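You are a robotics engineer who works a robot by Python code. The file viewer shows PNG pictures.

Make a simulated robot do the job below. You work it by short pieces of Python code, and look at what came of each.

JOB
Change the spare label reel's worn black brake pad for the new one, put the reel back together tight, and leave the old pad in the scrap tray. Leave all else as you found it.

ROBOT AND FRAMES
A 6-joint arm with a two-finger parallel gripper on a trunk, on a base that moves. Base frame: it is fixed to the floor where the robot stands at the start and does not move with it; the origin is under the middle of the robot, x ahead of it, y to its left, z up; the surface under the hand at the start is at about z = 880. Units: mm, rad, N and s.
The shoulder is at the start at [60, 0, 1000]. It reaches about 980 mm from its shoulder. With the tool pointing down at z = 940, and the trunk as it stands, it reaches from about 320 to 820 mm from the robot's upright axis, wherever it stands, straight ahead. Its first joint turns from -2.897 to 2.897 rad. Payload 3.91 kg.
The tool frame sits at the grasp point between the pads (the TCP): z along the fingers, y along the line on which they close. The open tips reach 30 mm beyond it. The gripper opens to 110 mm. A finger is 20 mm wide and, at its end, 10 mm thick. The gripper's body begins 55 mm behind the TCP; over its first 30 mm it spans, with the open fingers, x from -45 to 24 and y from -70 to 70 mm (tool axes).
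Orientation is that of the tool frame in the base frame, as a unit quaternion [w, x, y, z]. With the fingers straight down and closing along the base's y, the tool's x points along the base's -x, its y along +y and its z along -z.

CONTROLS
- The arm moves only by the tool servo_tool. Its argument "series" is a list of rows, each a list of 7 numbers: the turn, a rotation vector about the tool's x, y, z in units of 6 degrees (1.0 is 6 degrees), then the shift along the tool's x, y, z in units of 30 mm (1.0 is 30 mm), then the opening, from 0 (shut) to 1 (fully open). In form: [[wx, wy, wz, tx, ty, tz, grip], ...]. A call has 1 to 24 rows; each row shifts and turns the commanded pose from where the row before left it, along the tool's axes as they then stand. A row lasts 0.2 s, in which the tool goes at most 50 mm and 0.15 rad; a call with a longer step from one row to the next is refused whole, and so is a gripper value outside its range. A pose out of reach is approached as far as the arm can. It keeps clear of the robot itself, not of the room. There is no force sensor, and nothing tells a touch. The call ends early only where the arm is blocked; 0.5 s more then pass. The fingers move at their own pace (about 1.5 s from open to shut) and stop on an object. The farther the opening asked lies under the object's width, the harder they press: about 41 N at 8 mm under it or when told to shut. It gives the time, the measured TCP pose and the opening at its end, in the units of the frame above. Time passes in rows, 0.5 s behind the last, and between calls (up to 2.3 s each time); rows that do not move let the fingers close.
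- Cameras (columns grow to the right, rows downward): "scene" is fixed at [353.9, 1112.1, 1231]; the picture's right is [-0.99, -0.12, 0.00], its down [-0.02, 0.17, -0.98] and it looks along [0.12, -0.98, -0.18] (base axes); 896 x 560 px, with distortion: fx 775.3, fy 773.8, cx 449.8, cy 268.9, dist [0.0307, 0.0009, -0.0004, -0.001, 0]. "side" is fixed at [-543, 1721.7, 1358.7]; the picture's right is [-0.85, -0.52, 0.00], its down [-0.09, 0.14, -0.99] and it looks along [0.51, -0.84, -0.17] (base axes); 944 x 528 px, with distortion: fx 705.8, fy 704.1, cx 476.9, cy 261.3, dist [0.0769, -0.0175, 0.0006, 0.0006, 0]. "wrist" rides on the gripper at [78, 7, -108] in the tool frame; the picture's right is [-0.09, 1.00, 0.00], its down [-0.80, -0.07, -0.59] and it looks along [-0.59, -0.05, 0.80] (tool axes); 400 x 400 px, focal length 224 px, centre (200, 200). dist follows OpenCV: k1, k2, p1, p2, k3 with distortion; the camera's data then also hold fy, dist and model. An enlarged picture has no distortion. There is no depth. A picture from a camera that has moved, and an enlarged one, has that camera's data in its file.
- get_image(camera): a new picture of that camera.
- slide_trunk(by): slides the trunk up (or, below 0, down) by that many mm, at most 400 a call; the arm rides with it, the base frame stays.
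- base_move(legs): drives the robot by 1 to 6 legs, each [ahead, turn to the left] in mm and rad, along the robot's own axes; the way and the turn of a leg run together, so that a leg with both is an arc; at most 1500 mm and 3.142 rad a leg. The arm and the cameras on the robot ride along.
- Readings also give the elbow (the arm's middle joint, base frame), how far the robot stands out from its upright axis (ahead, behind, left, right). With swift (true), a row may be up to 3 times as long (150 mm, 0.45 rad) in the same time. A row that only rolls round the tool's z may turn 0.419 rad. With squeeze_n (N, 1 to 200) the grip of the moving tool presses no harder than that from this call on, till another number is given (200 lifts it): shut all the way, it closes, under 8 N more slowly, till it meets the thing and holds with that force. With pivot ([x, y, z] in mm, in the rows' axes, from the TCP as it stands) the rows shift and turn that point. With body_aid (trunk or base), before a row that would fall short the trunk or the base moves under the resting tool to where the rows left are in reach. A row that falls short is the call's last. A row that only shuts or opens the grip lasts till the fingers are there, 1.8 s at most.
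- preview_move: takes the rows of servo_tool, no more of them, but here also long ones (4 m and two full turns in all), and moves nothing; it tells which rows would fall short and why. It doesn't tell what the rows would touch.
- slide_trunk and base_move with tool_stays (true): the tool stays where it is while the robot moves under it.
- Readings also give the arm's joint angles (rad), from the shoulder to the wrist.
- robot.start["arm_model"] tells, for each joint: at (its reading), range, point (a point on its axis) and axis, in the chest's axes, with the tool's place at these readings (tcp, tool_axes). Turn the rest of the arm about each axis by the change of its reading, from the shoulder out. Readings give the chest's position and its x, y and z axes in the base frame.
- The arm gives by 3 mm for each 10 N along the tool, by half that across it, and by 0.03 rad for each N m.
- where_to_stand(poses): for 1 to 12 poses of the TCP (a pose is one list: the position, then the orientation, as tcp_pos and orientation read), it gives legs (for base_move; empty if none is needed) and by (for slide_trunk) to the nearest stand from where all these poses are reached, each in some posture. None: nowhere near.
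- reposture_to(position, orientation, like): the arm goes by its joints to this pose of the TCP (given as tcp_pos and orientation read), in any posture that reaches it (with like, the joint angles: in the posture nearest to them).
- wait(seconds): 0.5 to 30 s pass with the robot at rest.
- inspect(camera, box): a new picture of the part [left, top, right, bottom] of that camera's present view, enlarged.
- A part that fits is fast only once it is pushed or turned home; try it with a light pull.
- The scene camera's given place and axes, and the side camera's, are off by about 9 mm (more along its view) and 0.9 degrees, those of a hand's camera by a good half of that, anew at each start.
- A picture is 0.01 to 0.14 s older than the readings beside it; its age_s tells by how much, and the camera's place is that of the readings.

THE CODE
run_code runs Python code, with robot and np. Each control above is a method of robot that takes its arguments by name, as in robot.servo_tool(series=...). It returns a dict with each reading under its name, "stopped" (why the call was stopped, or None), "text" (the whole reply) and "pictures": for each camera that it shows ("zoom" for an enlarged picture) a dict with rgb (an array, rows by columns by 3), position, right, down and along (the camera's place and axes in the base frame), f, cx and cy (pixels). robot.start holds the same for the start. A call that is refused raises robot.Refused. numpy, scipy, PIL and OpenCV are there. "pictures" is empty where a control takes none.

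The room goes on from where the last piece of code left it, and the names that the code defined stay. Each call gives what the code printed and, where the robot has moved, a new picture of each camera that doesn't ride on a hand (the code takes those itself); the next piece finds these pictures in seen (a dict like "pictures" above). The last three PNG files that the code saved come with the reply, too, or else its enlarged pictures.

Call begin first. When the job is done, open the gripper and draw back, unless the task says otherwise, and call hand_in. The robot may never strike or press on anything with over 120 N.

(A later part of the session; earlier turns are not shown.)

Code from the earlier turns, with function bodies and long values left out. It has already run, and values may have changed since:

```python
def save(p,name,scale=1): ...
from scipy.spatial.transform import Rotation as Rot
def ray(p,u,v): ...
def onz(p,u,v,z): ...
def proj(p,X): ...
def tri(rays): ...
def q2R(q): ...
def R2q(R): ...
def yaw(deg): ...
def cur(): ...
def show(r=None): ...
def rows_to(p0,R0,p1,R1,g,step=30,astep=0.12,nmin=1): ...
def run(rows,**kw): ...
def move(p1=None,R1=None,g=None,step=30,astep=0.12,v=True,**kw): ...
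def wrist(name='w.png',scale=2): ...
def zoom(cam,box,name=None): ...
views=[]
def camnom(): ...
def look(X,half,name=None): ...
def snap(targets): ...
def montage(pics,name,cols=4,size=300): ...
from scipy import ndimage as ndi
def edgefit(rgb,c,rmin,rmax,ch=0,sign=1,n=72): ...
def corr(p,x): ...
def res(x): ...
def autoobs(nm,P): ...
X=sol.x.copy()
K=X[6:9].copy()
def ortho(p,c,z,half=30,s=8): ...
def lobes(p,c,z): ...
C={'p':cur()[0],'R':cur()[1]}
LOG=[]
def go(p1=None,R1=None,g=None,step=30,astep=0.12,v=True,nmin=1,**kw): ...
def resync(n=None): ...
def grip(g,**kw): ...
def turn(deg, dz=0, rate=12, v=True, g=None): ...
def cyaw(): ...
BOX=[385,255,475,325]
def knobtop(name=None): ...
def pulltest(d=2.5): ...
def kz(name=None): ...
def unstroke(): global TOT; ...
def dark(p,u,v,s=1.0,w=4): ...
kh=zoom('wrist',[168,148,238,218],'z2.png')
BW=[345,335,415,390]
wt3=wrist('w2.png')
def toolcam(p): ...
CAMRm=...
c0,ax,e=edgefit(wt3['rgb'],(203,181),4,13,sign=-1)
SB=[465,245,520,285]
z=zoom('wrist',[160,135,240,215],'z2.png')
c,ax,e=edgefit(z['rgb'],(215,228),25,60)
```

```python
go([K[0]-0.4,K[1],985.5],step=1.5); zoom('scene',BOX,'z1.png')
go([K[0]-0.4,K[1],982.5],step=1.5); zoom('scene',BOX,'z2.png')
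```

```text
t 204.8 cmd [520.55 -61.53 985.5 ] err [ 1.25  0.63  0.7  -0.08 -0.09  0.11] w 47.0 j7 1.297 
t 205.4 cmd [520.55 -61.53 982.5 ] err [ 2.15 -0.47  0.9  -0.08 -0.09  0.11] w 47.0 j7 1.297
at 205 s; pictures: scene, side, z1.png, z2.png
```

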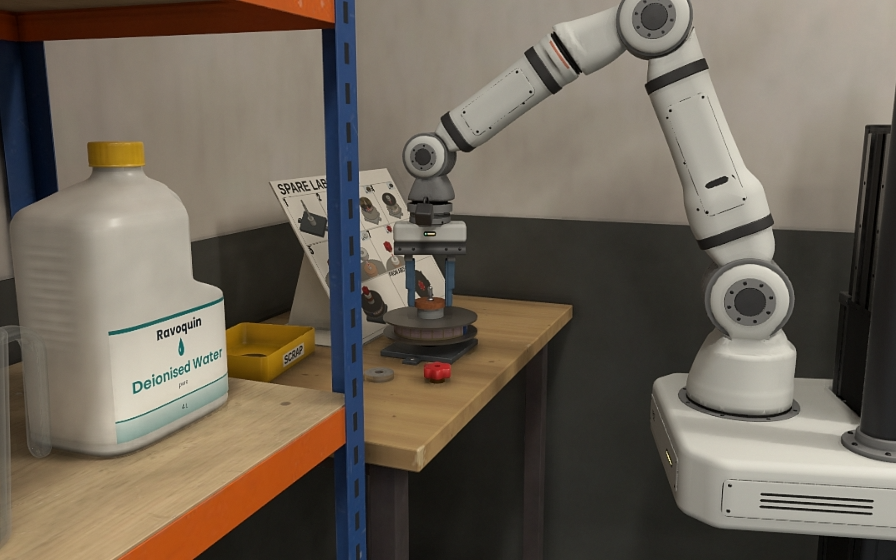

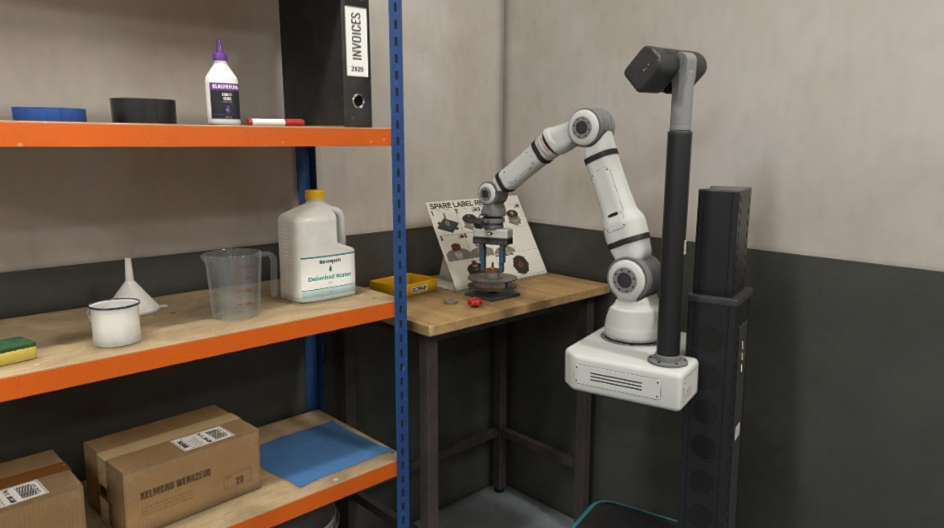

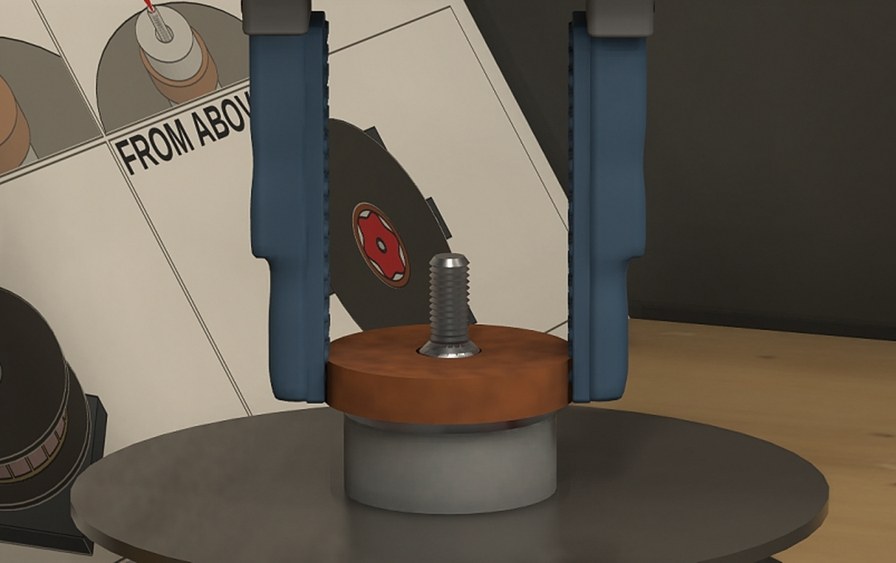

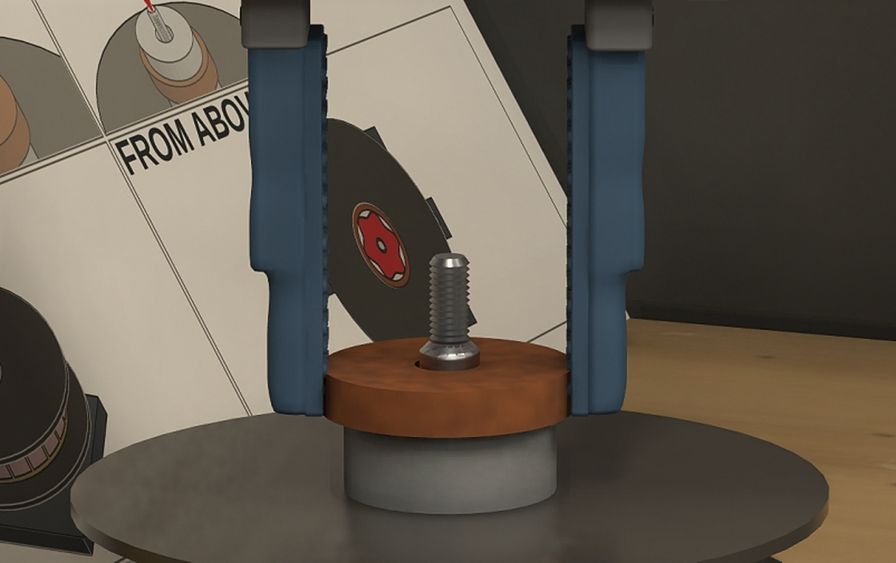

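```python
go([K[0]-0.6,K[1],981.8]); grip(0.6); LOG.clear()
go([K[0]-0.6,K[1],1000],step=6); go([K[0],K[1],1040],step=15); zoom('scene',BOX,'z1.png')
go([573.3,84.3,1040]); go([573.3,84.3,945],step=25); resync()
go([573.3,84.3,925],yaw(-82),step=8)
z=zoom('wrist',[160,128,240,208],'z2.png'); g=proj(toolcam(z),[0,0,36.5])[0]
c,ax,e=edgefit(z['rgb'],g,25,60); print(g,c,ax,e,'washer in tool',onz(toolcam(z),*c,36.5))
```

```text
t 205.7 cmd [520.35 -61.53 981.8 ] err [ 2.35 -0.47  1.6  -0.15 -0.17  0.11] w 47.0 j7 1.299 
grip w 66.0 err [ 1.55  0.83 -0.4 ] [ 0.5  -0.13  0.11]
t 208.2 cmd [ 520.35  -61.53 1000.  ] err [ 2.15 -0.27  0.1   0.5  -0.13  0.11] w 66.0 j7 1.288 
t 209.3 cmd [ 520.95  -61.53 1040.  ] err [-0.05  0.53  1.1   0.5  -0.13  0.11] w 66.0 j7 1.292 
t 211.0 cmd [ 573.3   84.3 1040. ] err [ 0.7  -0.5  -0.5   0.16  0.01  0.11] w 66.0 j7 1.588 
t 212.3 cmd [573.3  84.3 945. ] err [ 1.3  -0.7  -0.5   0.16  0.01  0.11] w 66.0 j7 1.587 
resync [ 1.02 -0.23  0.05  0.33 -0.06  0.11] 4
t 213.4 cmd [573.3  84.3 925. ] err [-1.5   0.2  -1.5  -0.41  0.05 -0.46] w 66.0 j7 1.609 
[211.99 217.64] [221.22 220.12] (73.66311645507812, 84.16205596923828) 0.12857880438747726 washer in tool [-0.57  1.33 36.5 ]
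at 213 s; pictures: scene, side, z1.png, z2.png
```

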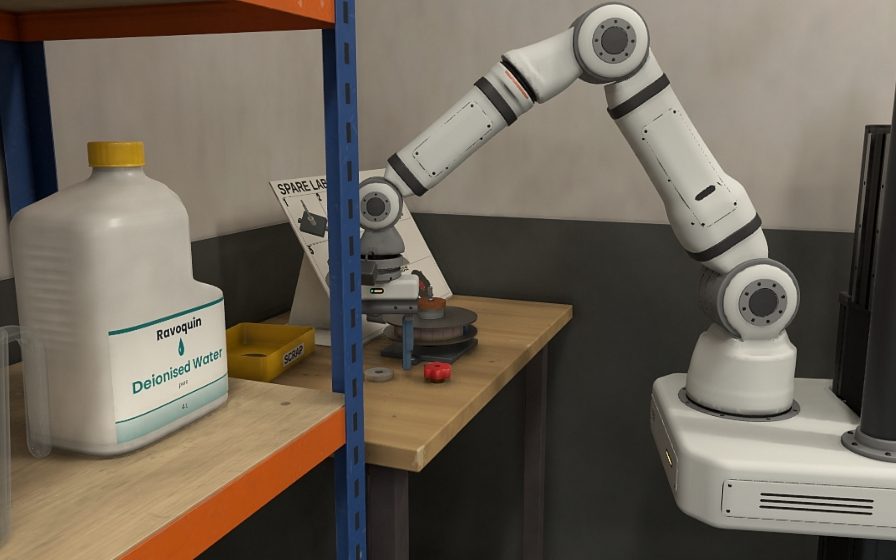

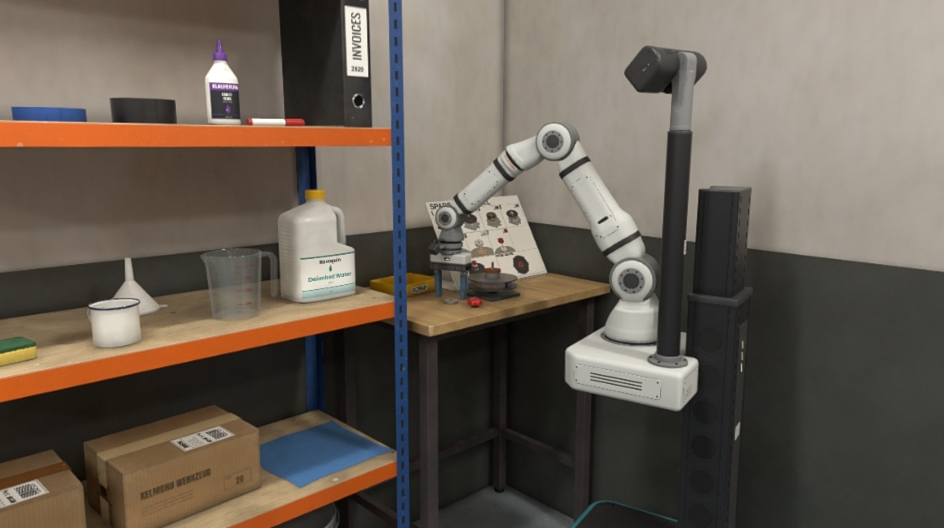

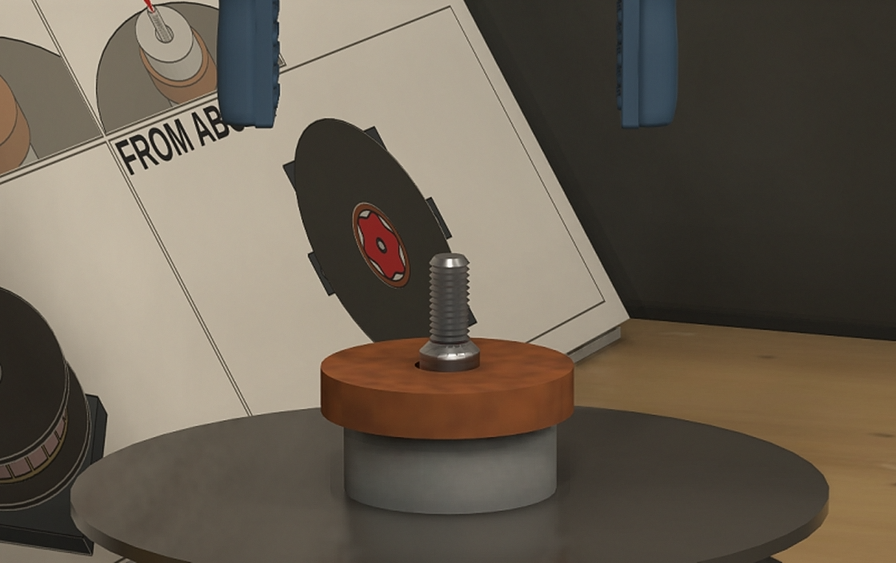

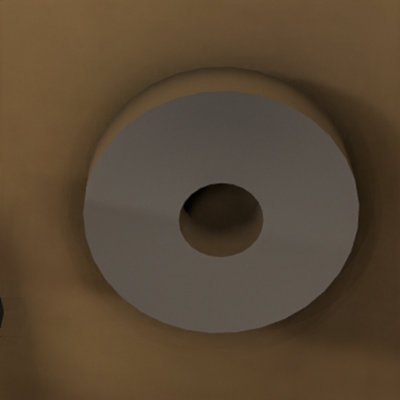

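```python
d=C['R'].apply([-0.5,0.8,0]); go([C['p'][0]+d[0],C['p'][1]+d[1],912],step=4)
zoom('scene',BW,'z1.png')
grip(0)
go(C['p']+[0,0,20],step=6); LOG.clear(); go([573,84,1040])
go([K[0],K[1],1040]); go([K[0],K[1],1028],step=5); go([K[0],K[1],1023],step=3); resync()
go([K[0],K[1],1020],yaw(-82),step=2)
zoom('scene',BOX,'z2.png'); z=zoom('wrist',[160,135,240,215]); zoom('side',SB,'z3.png')
c,ax,e=edgefit(z['rgb'],(215,228),25,60); print(c,ax,e,'washer in tool',onz(toolcam(z),*c,23))
```

```text
t 214.5 cmd [574.16  83.92 912.  ] err [ 0.04  2.58 -0.2  -0.41  0.05 -0.46] w 66.0 j7 1.607 
grip w 40.4 err [ 0.34  2.68 -0.5 ] [-0.41  0.05 -0.46]
t 217.6 cmd [574.16  83.92 932.  ] err [ 0.04  1.88  0.7  -0.41  0.05 -0.46] w 40.4 j7 1.607 
t 218.9 cmd [ 573.   84. 1040.] err [ 0.6   1.9   0.4  -0.42  0.21 -0.46] w 40.4 j7 1.609 
t 220.6 cmd [ 520.95  -61.53 1040.  ] err [-1.25  2.53  2.9  -0.41  0.05 -0.46] w 40.4 j7 1.312 
t 221.6 cmd [ 520.95  -61.53 1028.  ] err [ 0.35  0.83  1.3  -0.41  0.05 -0.46] w 40.4 j7 1.312 
t 222.3 cmd [ 520.95  -61.53 1023.  ] err [-0.35  1.63  1.7  -0.42  0.21 -0.46] w 40.4 j7 1.312 
resync [-0.16  1.72  1.58 -0.42  0.13 -0.46] 4
t 223.1 cmd [ 520.95  -61.53 1020.  ] err [ 1.15 -0.07 -1.4   0.24  0.1   0.03] w 40.4 j7 1.293 
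[216.35 229.65] (76.25884246826172, 89.27235412597656) 0.18285006724037622 washer in tool [-0.09  0.52 23.  ]
at 223 s; pictures: scene, side, z1.png, z2.png, z3.png
```

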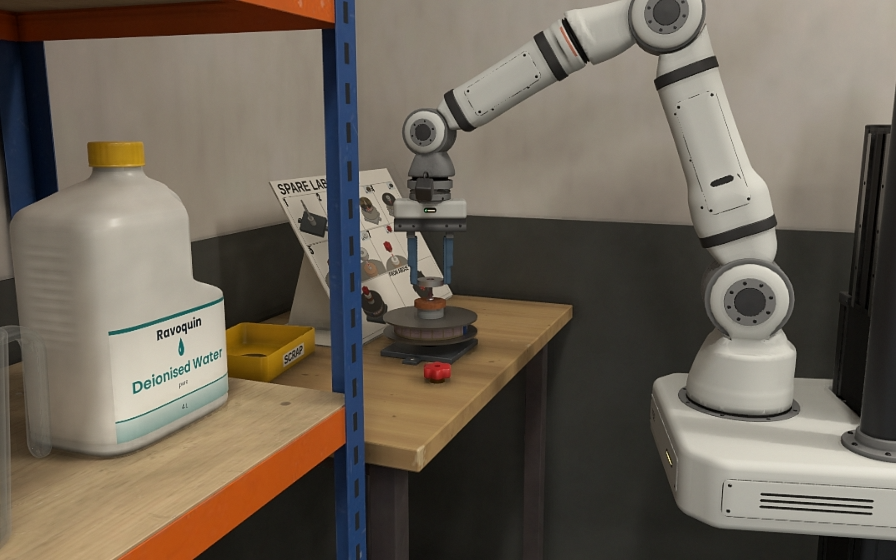

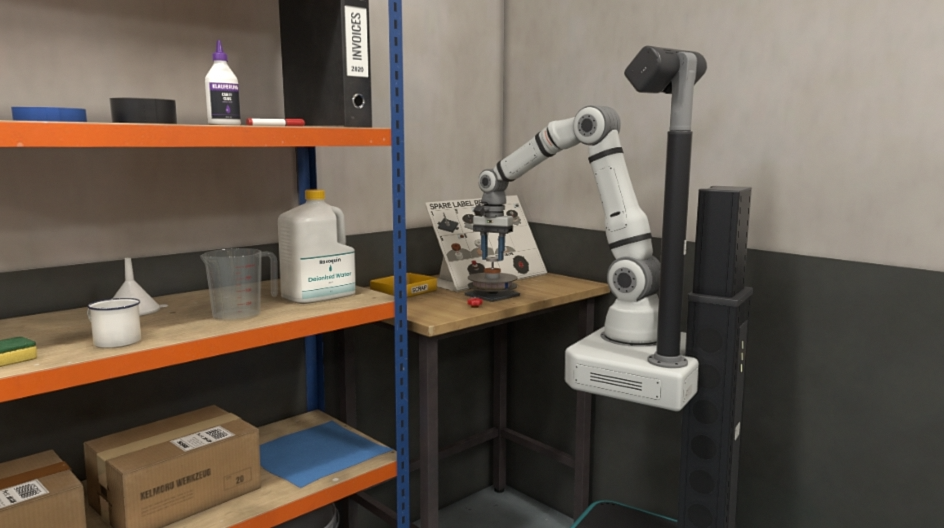

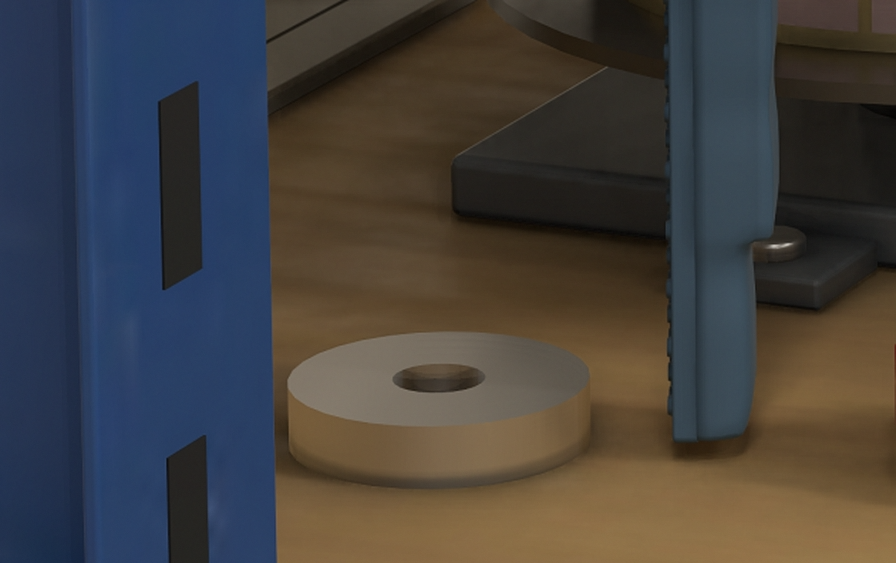

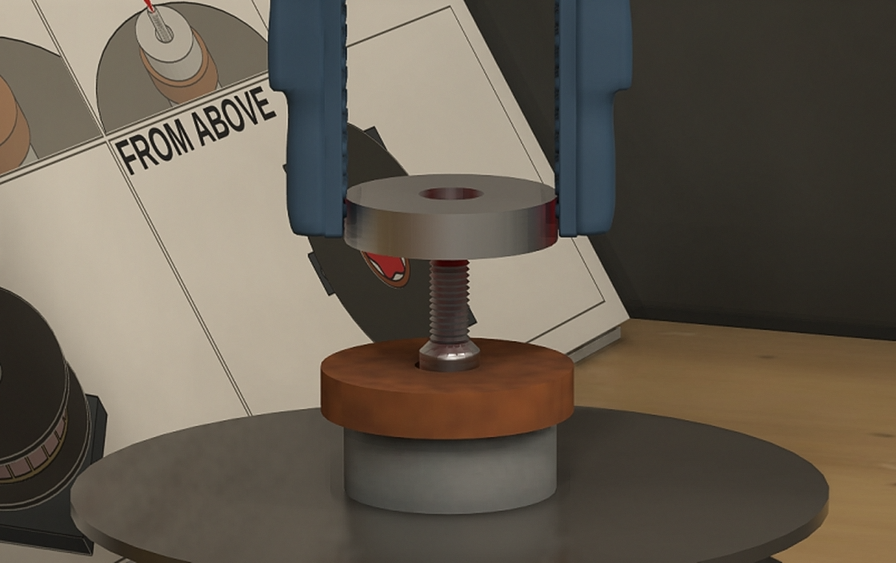

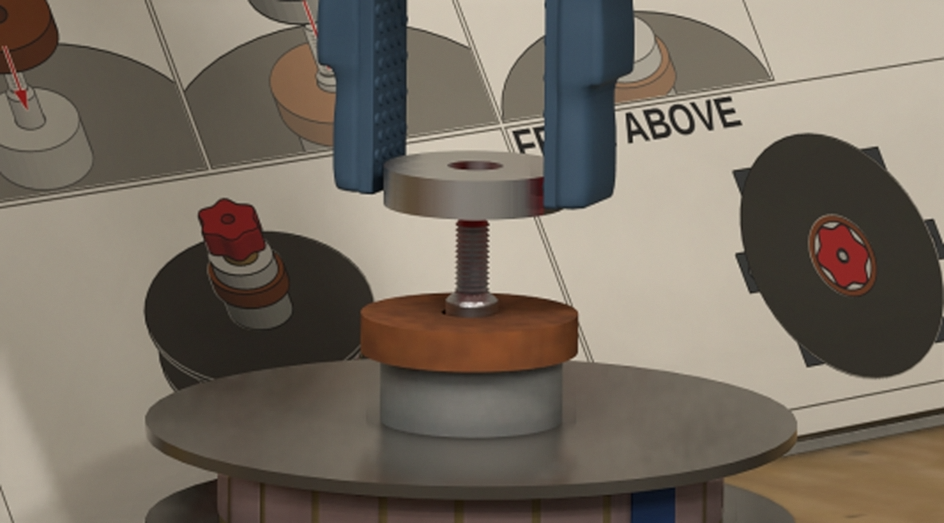

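```python
go([K[0]+0.2,K[1]+0.4,1003],step=3); zoom('wrist',[160,135,240,215],'z1.png')
go([K[0]+0.2,K[1]+0.4,996.5],step=1.5); zoom('scene',BOX,'z2.png')
go([K[0]+0.2,K[1]+0.4,993.8],step=1.5); zoom('scene',BOX,'z3.png')
```

```text
t 224.7 cmd [ 521.15  -61.13 1003.  ] err [-0.65  0.93 -1.4   0.23  0.26  0.03] w 40.4 j7 1.295 
t 226.0 cmd [521.15 -61.13 996.5 ] err [-0.05  1.23  1.1   0.24  0.1   0.03] w 40.4 j7 1.295 
t 226.6 cmd [521.15 -61.13 993.8 ] err [ 0.45 -0.07 -1.    0.25 -0.06  0.03] w 40.4 j7 1.293
at 227 s; pictures: scene, side, z1.png, z2.png, z3.png
```

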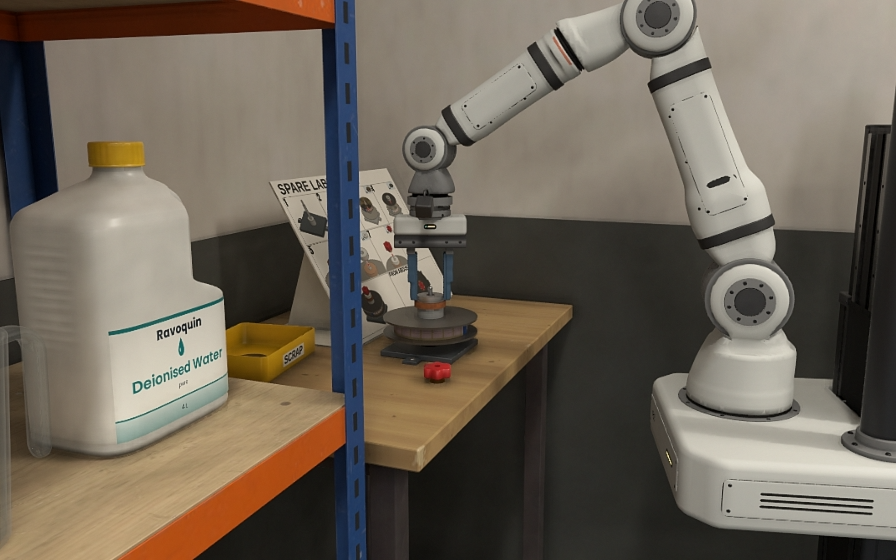

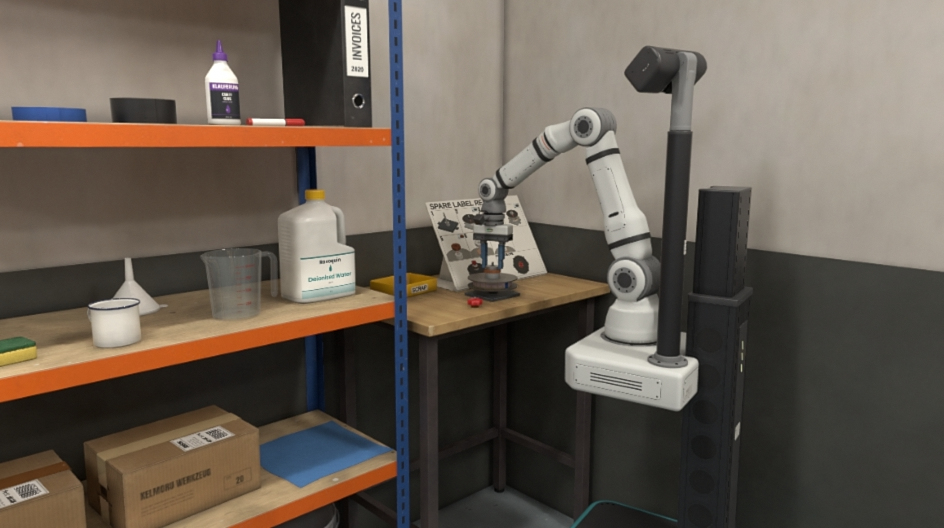

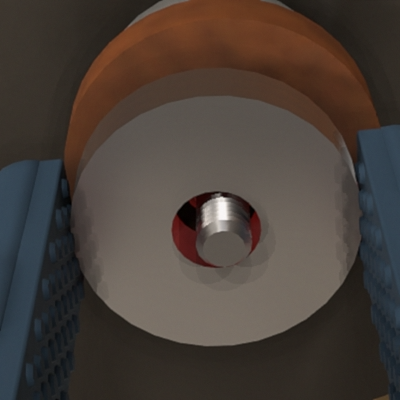

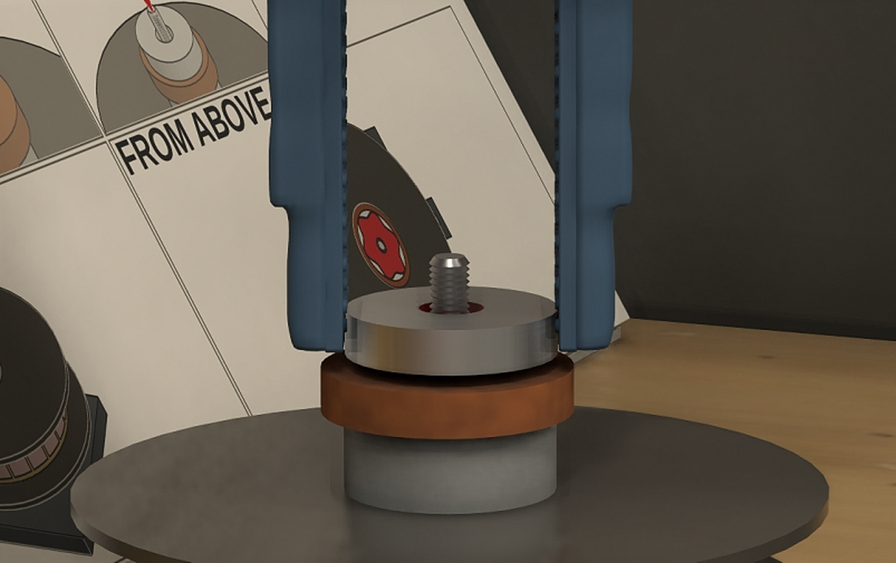

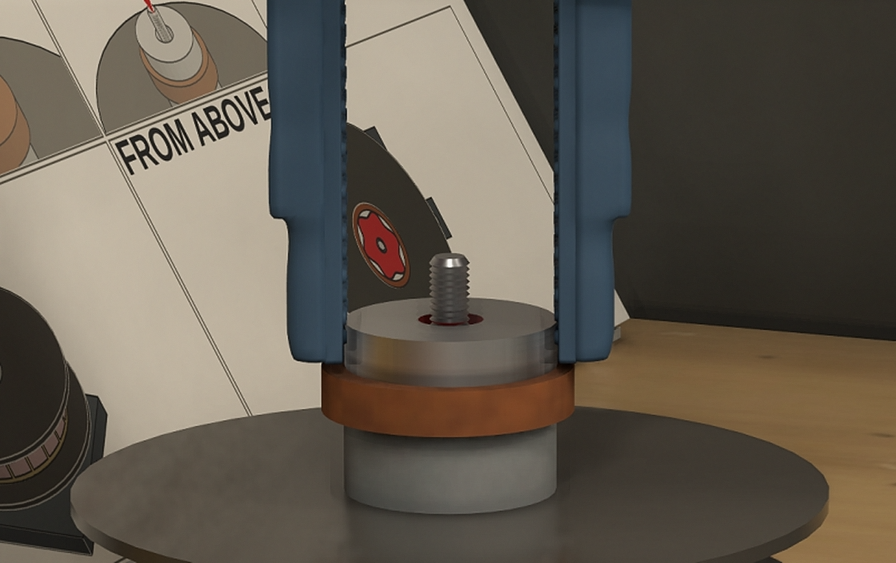

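```python
grip(0.56); LOG.clear()
go(C['p']+[0,0,15],step=5); go([K[0],K[1],1040],step=15); zoom('scene',BOX,'z1.png')
go([490.5,87,1040]); go([490.5,87,950],step=25); resync()
go([490.5,87,925],yaw(-82),step=8)
z=zoom('wrist',[160,135,240,215],'z2.png'); g=proj(toolcam(z),[0,0,23.7])[0]
c,ax,e=edgefit(z['rgb'],g,15,42); print(g,c,ax,e,'knob in tool',onz(toolcam(z),*c,23.7))
c,ax,e=edgefit(kh['rgb'],(202,231),20,45); print(c,ax,e,'knob earlier in tool',onz(toolcam(kh),*c,12.2))
```

```text
grip w 61.9 err [-0.55 -0.37 -0.8 ] [0.16 0.01 0.03]
t 228.8 cmd [ 521.15  -61.13 1008.8 ] err [-0.35  0.03 -1.6   0.1  -0.24  0.19] w 61.9 j7 1.295 
t 229.9 cmd [ 520.95  -61.53 1040.  ] err [ 0.75  0.63 -0.4   0.09 -0.08  0.19] w 61.9 j7 1.295 
t 231.7 cmd [ 490.5   87.  1040. ] err [-1.5  -2.2   0.2   0.01 -0.16  0.19] w 61.9 j7 1.625 
t 233.0 cmd [490.5  87.  950. ] err [-1.3   0.4   1.3   0.09 -0.08  0.19] w 61.9 j7 1.628 
resync [-0.6  -0.28 -0.12  0.07 -0.14  0.19] 4
t 234.2 cmd [490.5  87.  925. ] err [-0.5   1.4  -0.3   0.09 -0.08  0.19] w 61.9 j7 1.628 
[212.55 226.88] [217.15 231.34] (51.31276321411133, 60.07927322387695) 0.15400365013330264 knob in tool [-0.8   0.56 23.7 ]
[202.37 231.3 ] (61.28591537475586, 73.28563690185547) 0.13846093303537066 knob earlier in tool [ 0.65  0.59 12.2 ]
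at 234 s; pictures: scene, side, z1.png, z2.png
```

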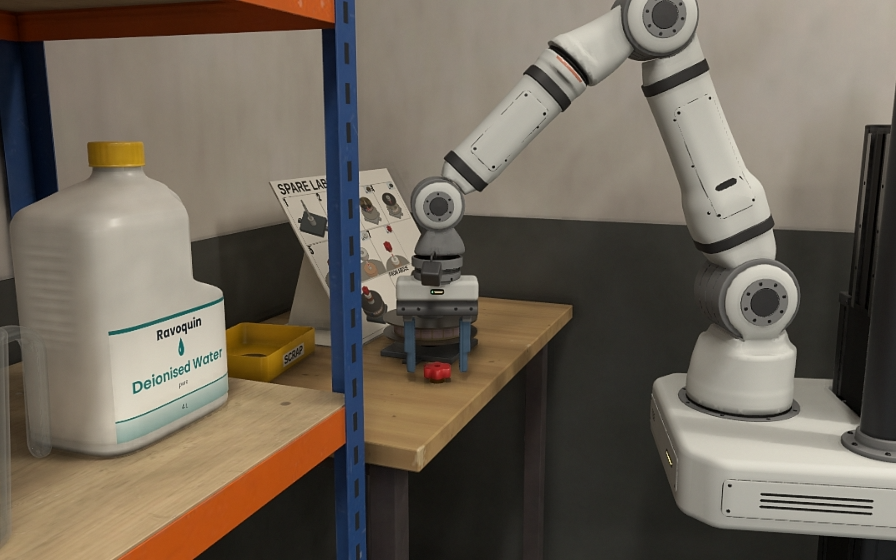

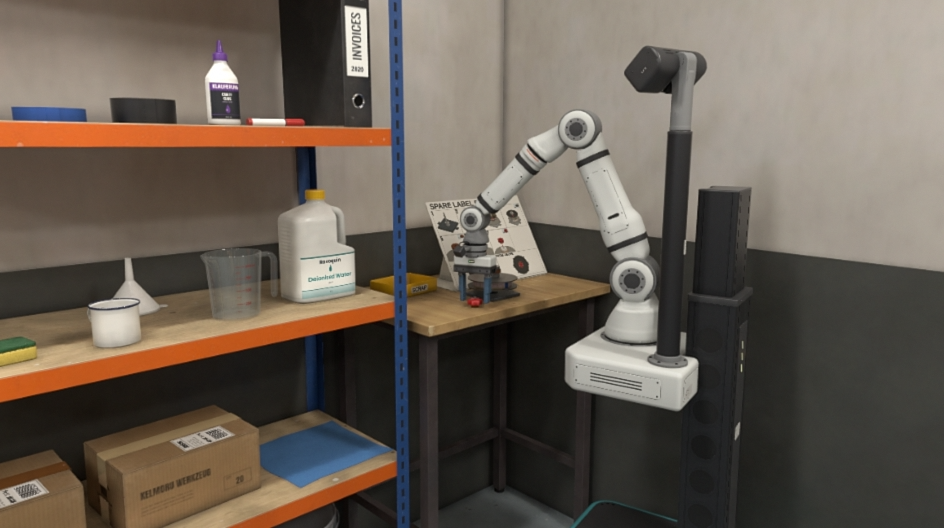

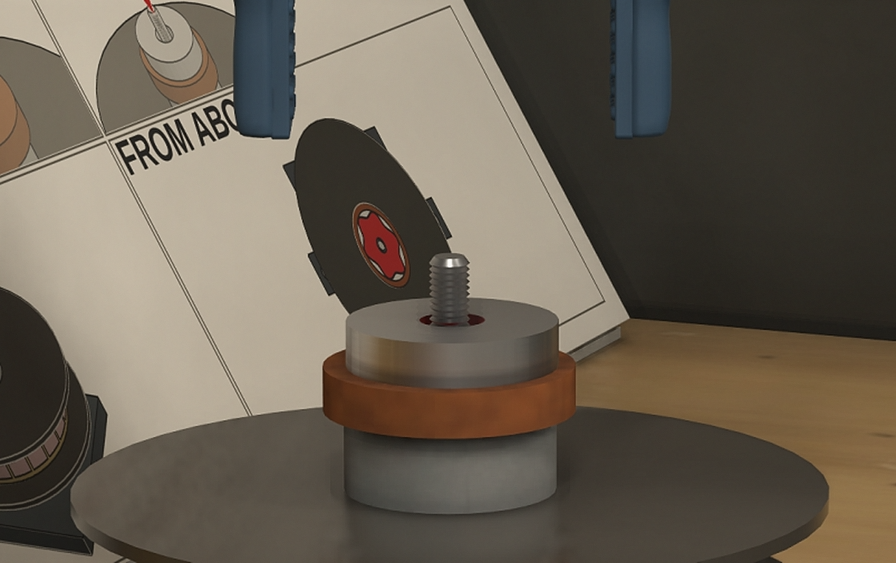

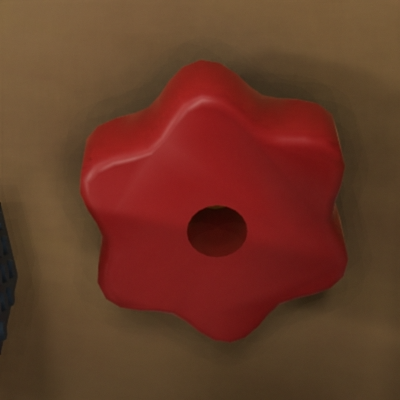

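```python
d=C['R'].apply([-1.0,0,0]); go([C['p'][0]+d[0],C['p'][1]+d[1],913.3],step=4)
grip(0)
go(C['p']+[0,0,20],step=6); LOG.clear(); go([490,87,1045])
z=zoom('wrist',[168,148,238,218]); c,ax,e=edgefit(z['rgb'],(202,231),20,45); print(c,ax,e,'knob in tool',onz(toolcam(z),*c,12.2))
go([K[0],K[1],1045]); go([K[0],K[1],1030],step=5); go([K[0],K[1],1025],step=3); resync()
go([K[0],K[1],1022],yaw(-82),step=2)
pics=[]
def two():
    a=zoom('scene',[410,265,450,305]); b=zoom('side',[478,247,508,277]); 
    def crop(p):
        h,w_,_=p['rgb'].shape; return p['rgb'][:,(w_-h)//2:(w_+h)//2]
    return [crop(a),crop(b)]
pics+=two()
turn(90,rate=15); pics+=two()
turn(90,rate=15); pics+=two()
turn(50,rate=15); pics+=two()
montage(pics[0::2]+pics[1::2],'m.png',4,400)
```

```text
t 235.3 cmd [490.64  86.01 913.3 ] err [-1.54  0.09  0.3   0.09 -0.08  0.19] w 61.9 j7 1.625 
grip w 41.0 err [-1.24  0.19  0.4 ] [ 0.09 -0.08  0.03]
t 238.4 cmd [490.64  86.01 933.3 ] err [-0.44  0.39  0.6   0.08  0.09  0.03] w 41.0 j7 1.627 
t 239.7 cmd [ 490.   87. 1045.] err [ 0.5   0.6  -0.5   0.08  0.09  0.03] w 41.0 j7 1.627 
[202.99 235.6 ] (60.98393249511719, 73.20893096923828) 0.13283797782740278 knob in tool [ 0.05  0.6  12.2 ]
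t 241.5 cmd [ 520.95  -61.53 1045.  ] err [-0.45  1.53 -0.6   0.08  0.09  0.03] w 41.0 j7 1.295 
t 242.5 cmd [ 520.95  -61.53 1030.  ] err [ 0.95 -0.07  0.5   0.08  0.09  0.03] w 41.0 j7 1.295 
t 243.2 cmd [ 520.95  -61.53 1025.  ] err [ 0.15  0.53 -1.6   0.08  0.09  0.03] w 41.0 j7 1.295 
resync [ 0.29  0.65 -0.55  0.08  0.09  0.03] 4
t 243.9 cmd [ 520.95  -61.53 1022.  ] err [ 0.05 -0.87  0.    0.08  0.09  0.03] w 41.0 j7 1.293 
t 245.5 cmd [ 520.95  -61.53 1022.  ] yaw 8.0 err [-0.55 -1.07 -0.8   0.23  0.02  0.02] w 41.0 j7 -0.278 
t 247.2 cmd [ 520.95  -61.53 1022.  ] yaw 98.0 err [-0.45 -0.67  0.2   0.09 -0.08 -0.13] w 41.0 j7 -1.843 
t 248.4 cmd [ 520.95  -61.53 1022.  ] yaw 148.0 err [-0.95 -1.17  0.2  -0.19  0.17  0.06] w 41.0 j7 -2.714
at 248 s; pictures: scene, side, m.png
```

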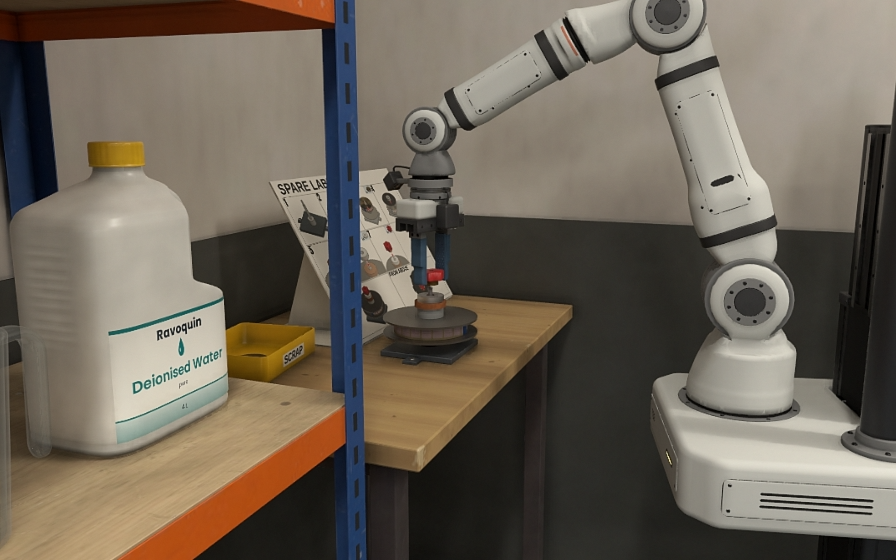

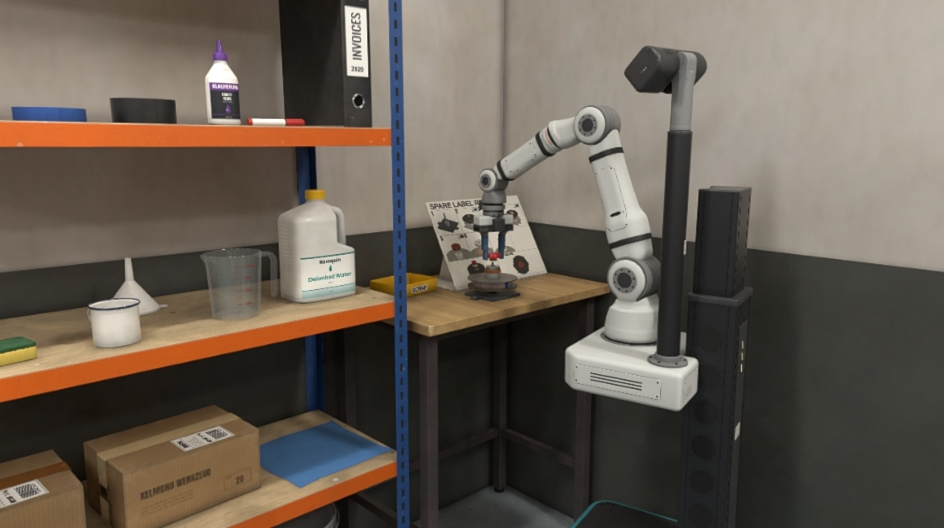

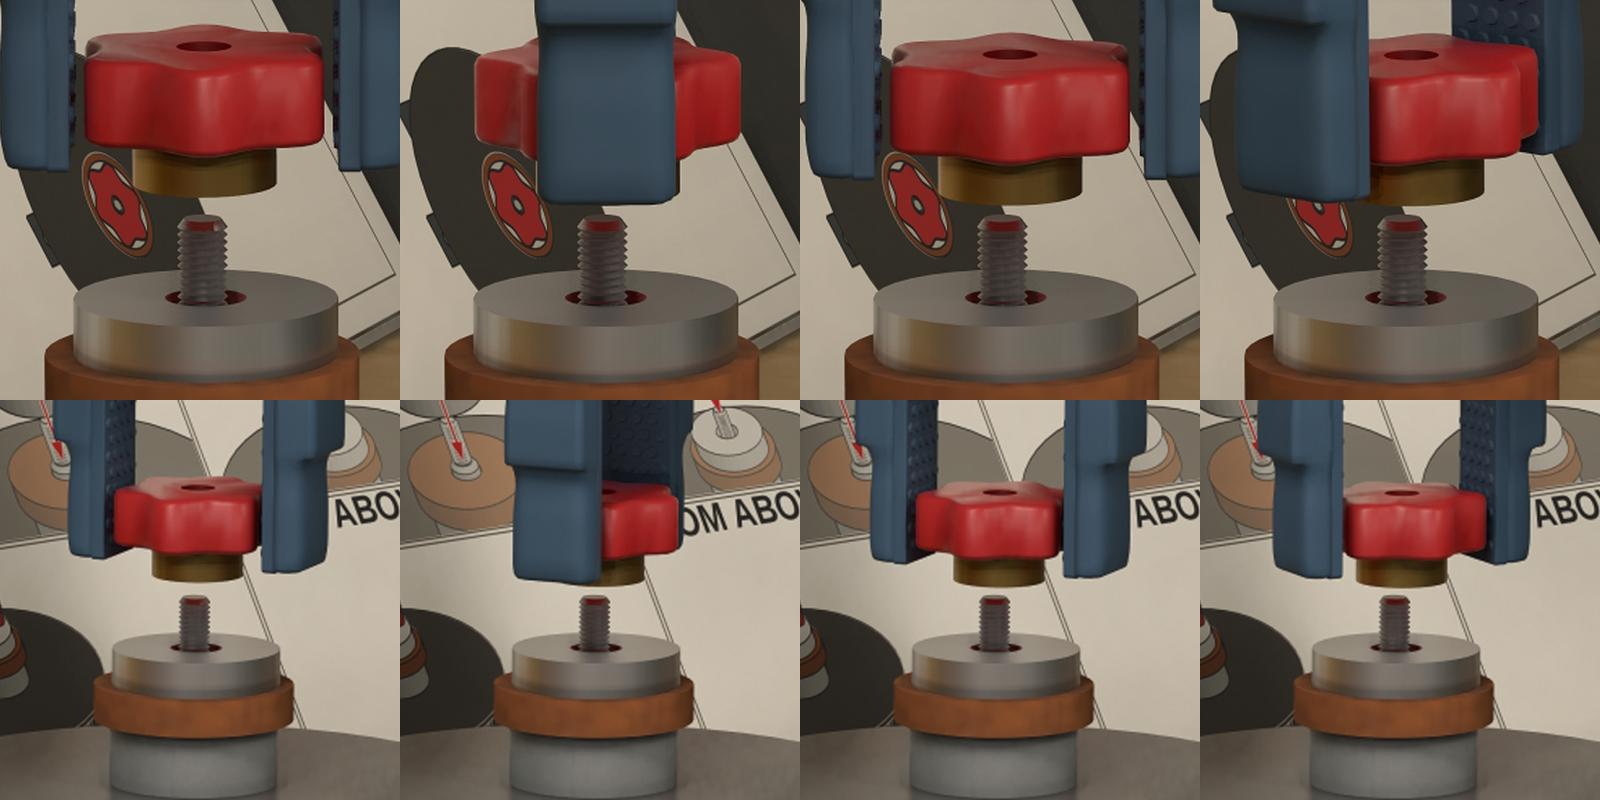

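```python
go(C['p']+[1.2,1.2,-1.5]); run([[0,0,0,0,0,0,0]]*2)
a=zoom('scene',[410,268,450,298],'z1.png'); b=zoom('side',[478,251,508,271],'z2.png'); print(a['f'],b['f'])
```

```text
t 249.0 cmd [ 522.15  -60.33 1020.5 ] err [ 0.75 -0.37 -0.2  -0.19  0.17 -0.27] w 41.0 j7 -2.707 
11902.9 11053.9
at 249 s; pictures: scene, side, z1.png, z2.png
```

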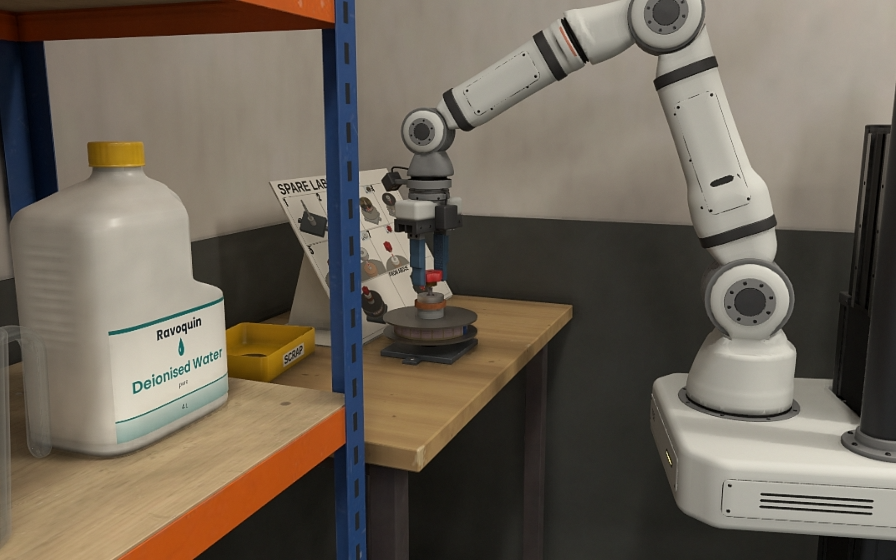

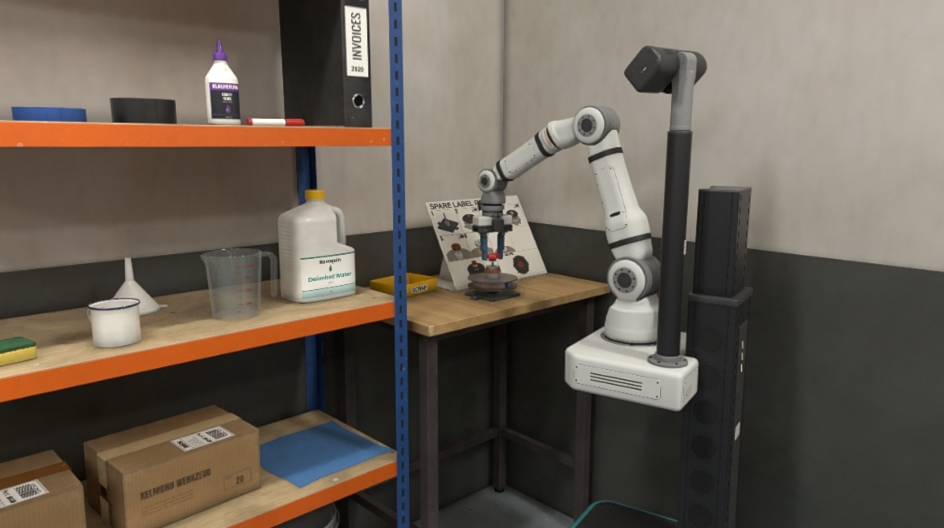

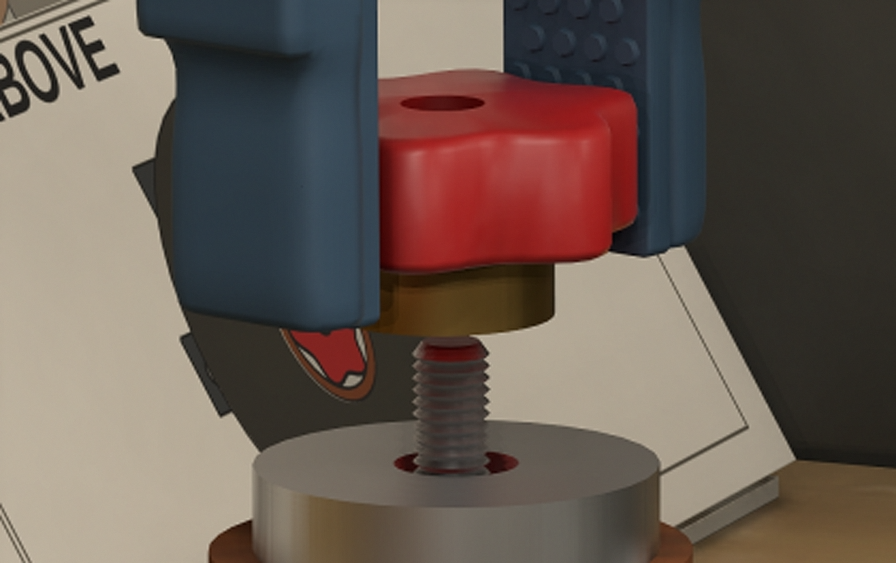

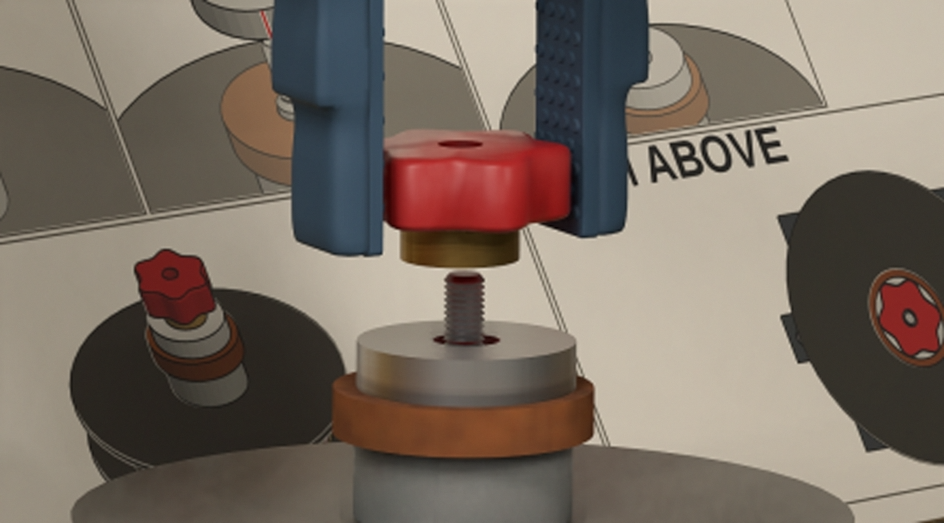

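```python
def holeuv(p,u0,vr,hw):
    a=p['rgb'].astype(float); R_=ndi.gaussian_filter(a[...,0],1.0)
    sub=a[vr[0]:vr[1],u0-hw:u0+hw]; Rr=R_[vr[0]:vr[1],u0-hw:u0+hw]
    m=(Rr<95)&(sub[...,0]>2.2*sub[...,1])&(Rr>15)
    l,n=ndi.label(m); best=None
    for i in range(1,n+1):
        yy,xx=np.nonzero(l==i); w_=xx.max()-xx.min()+1;h=yy.max()-yy.min()+1
        if 0.6*hw<w_<1.6*hw and h<w_*0.35 and (best is None or yy.mean()<best[1]-vr[0]): best=((xx.max()+xx.min()+1)/2+u0-hw,(yy.max()+yy.min()+1)/2+vr[0],w_,h)
    return best
def kalign(names=(None,None)):
    a=zoom('scene',[410,268,450,298],names[0]); b=zoom('side',[478,251,508,271],names[1])
    h1=holeuv(a,451,(40,300),70); h2=holeuv(b,464,(110,260),38); print(h1,h2)
    if h1 and h2:
        s=np.array([(h1[0]-451)/9.85,(h2[0]-464.5)/5.25]); d=np.linalg.solve([[-0.99,-0.14],[-0.86,-0.51]],s); print('img mm',s,'offset',d)
kalign()
go(C['p']+[-0.5,-0.3,-0.7]); run([[0,0,0,0,0,0,0]]*2)
kalign(('z1.png','z2.png'))
```

```text
(np.float64(443.0), np.float64(103.0), np.int64(82), np.int64(14)) (np.float64(460.5), np.float64(144.0), np.int64(39), np.int64(4))
img mm [-0.81 -0.76] offset [0.8  0.15]
t 250.1 cmd [ 521.65  -60.63 1019.8 ] err [ 0.05  1.23 -0.1  -0.19  0.17 -0.27] w 41.0 j7 -2.709 
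(np.float64(451.5), np.float64(111.0), np.int64(81), np.int64(14)) (np.float64(464.0), np.float64(149.0), np.int64(40), np.int64(4))
img mm [ 0.05 -0.1 ] offset [-0.1   0.36]
at 251 s; pictures: scene, side, z1.png, z2.png
```

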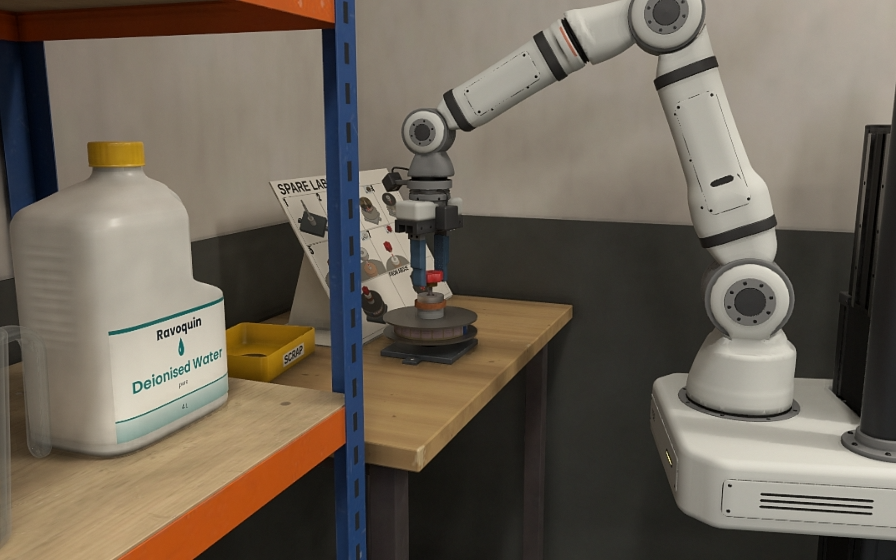

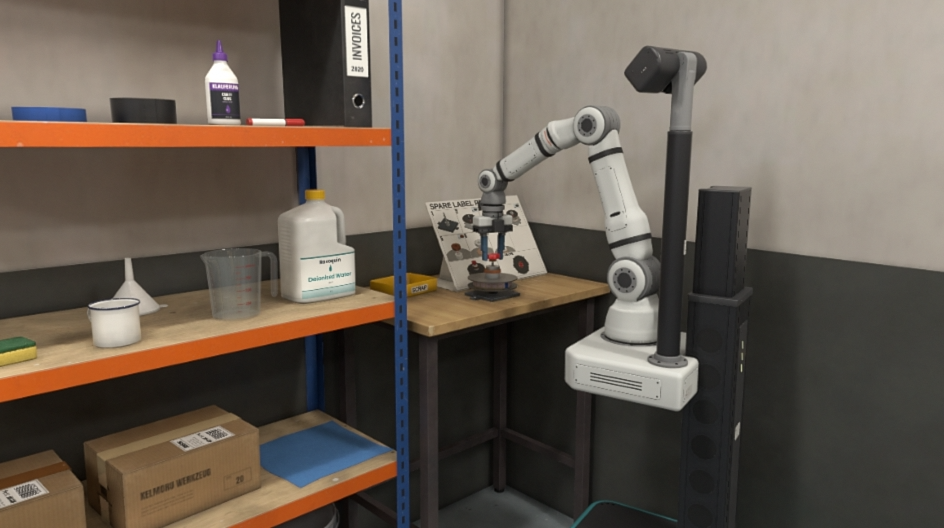

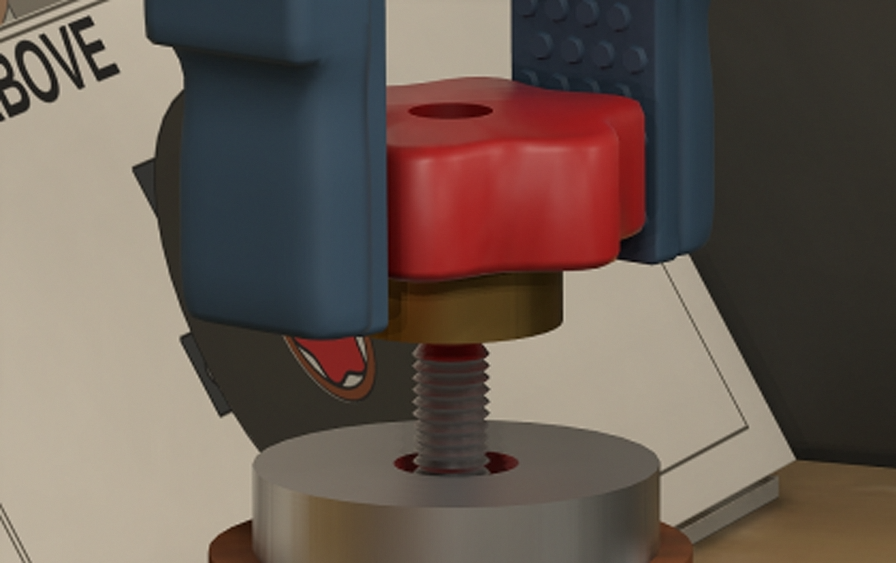

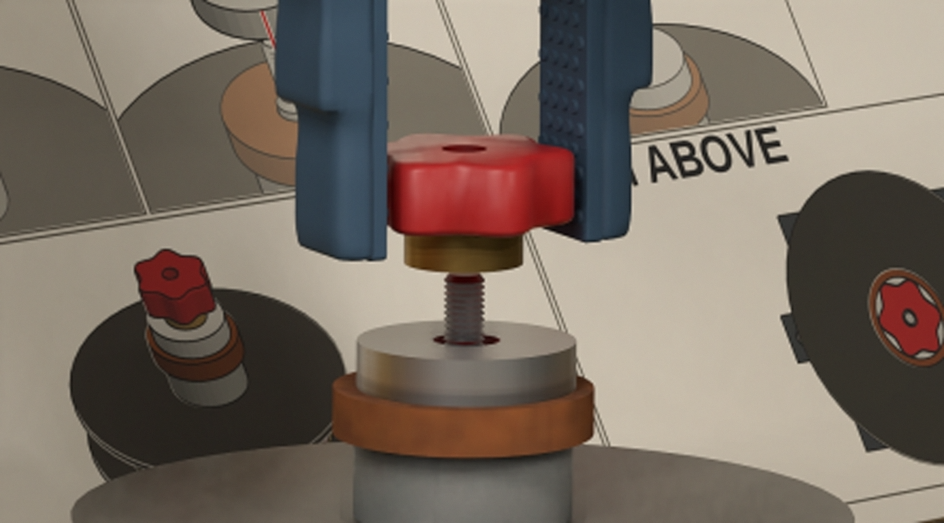

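```python
def kz2(name=None):
    a=zoom('scene',[410,268,450,298],name); h=holeuv(a,451,(40,300),70)
    return (round(1007.7-(h[1]-111)/9.65,2), round((h[0]-451)/9.85,2)) if h else None
KX=C['p'][:2]+[0,-0.2]
for z in (1016,1013,1010.5,1008,1006.5):
    go([*KX,z],step=1); print(kz2('z1.png'))
```

```text
t 251.7 cmd [ 521.65  -60.83 1016.  ] err [-0.05  0.13  0.2  -0.19  0.17 -0.41] w 41.0 j7 -2.707 
(np.float64(1004.75), np.float64(0.1))
t 252.4 cmd [ 521.65  -60.83 1013.  ] err [ 0.25  0.43  0.9  -0.19  0.17 -0.41] w 41.0 j7 -2.707 
(np.float64(1001.95), np.float64(-0.36))
t 253.2 cmd [ 521.65  -60.83 1010.5 ] err [-0.25 -0.07  2.1  -0.05  0.25 -0.27] w 41.0 j7 -2.707 
(np.float64(999.93), np.float64(-0.36))
t 254.1 cmd [ 521.65  -60.83 1008.  ] err [-0.55 -0.47  1.3  -0.19  0.17 -0.27] w 41.0 j7 -2.707 
(np.float64(997.44), np.float64(0.05))
t 254.6 cmd [ 521.65  -60.83 1006.5 ] err [-0.55 -0.47  2.8  -0.19  0.17 -0.27] w 41.0 j7 -2.707 
(np.float64(997.44), np.float64(0.05))
at 255 s; pictures: scene, side, z1.png
```

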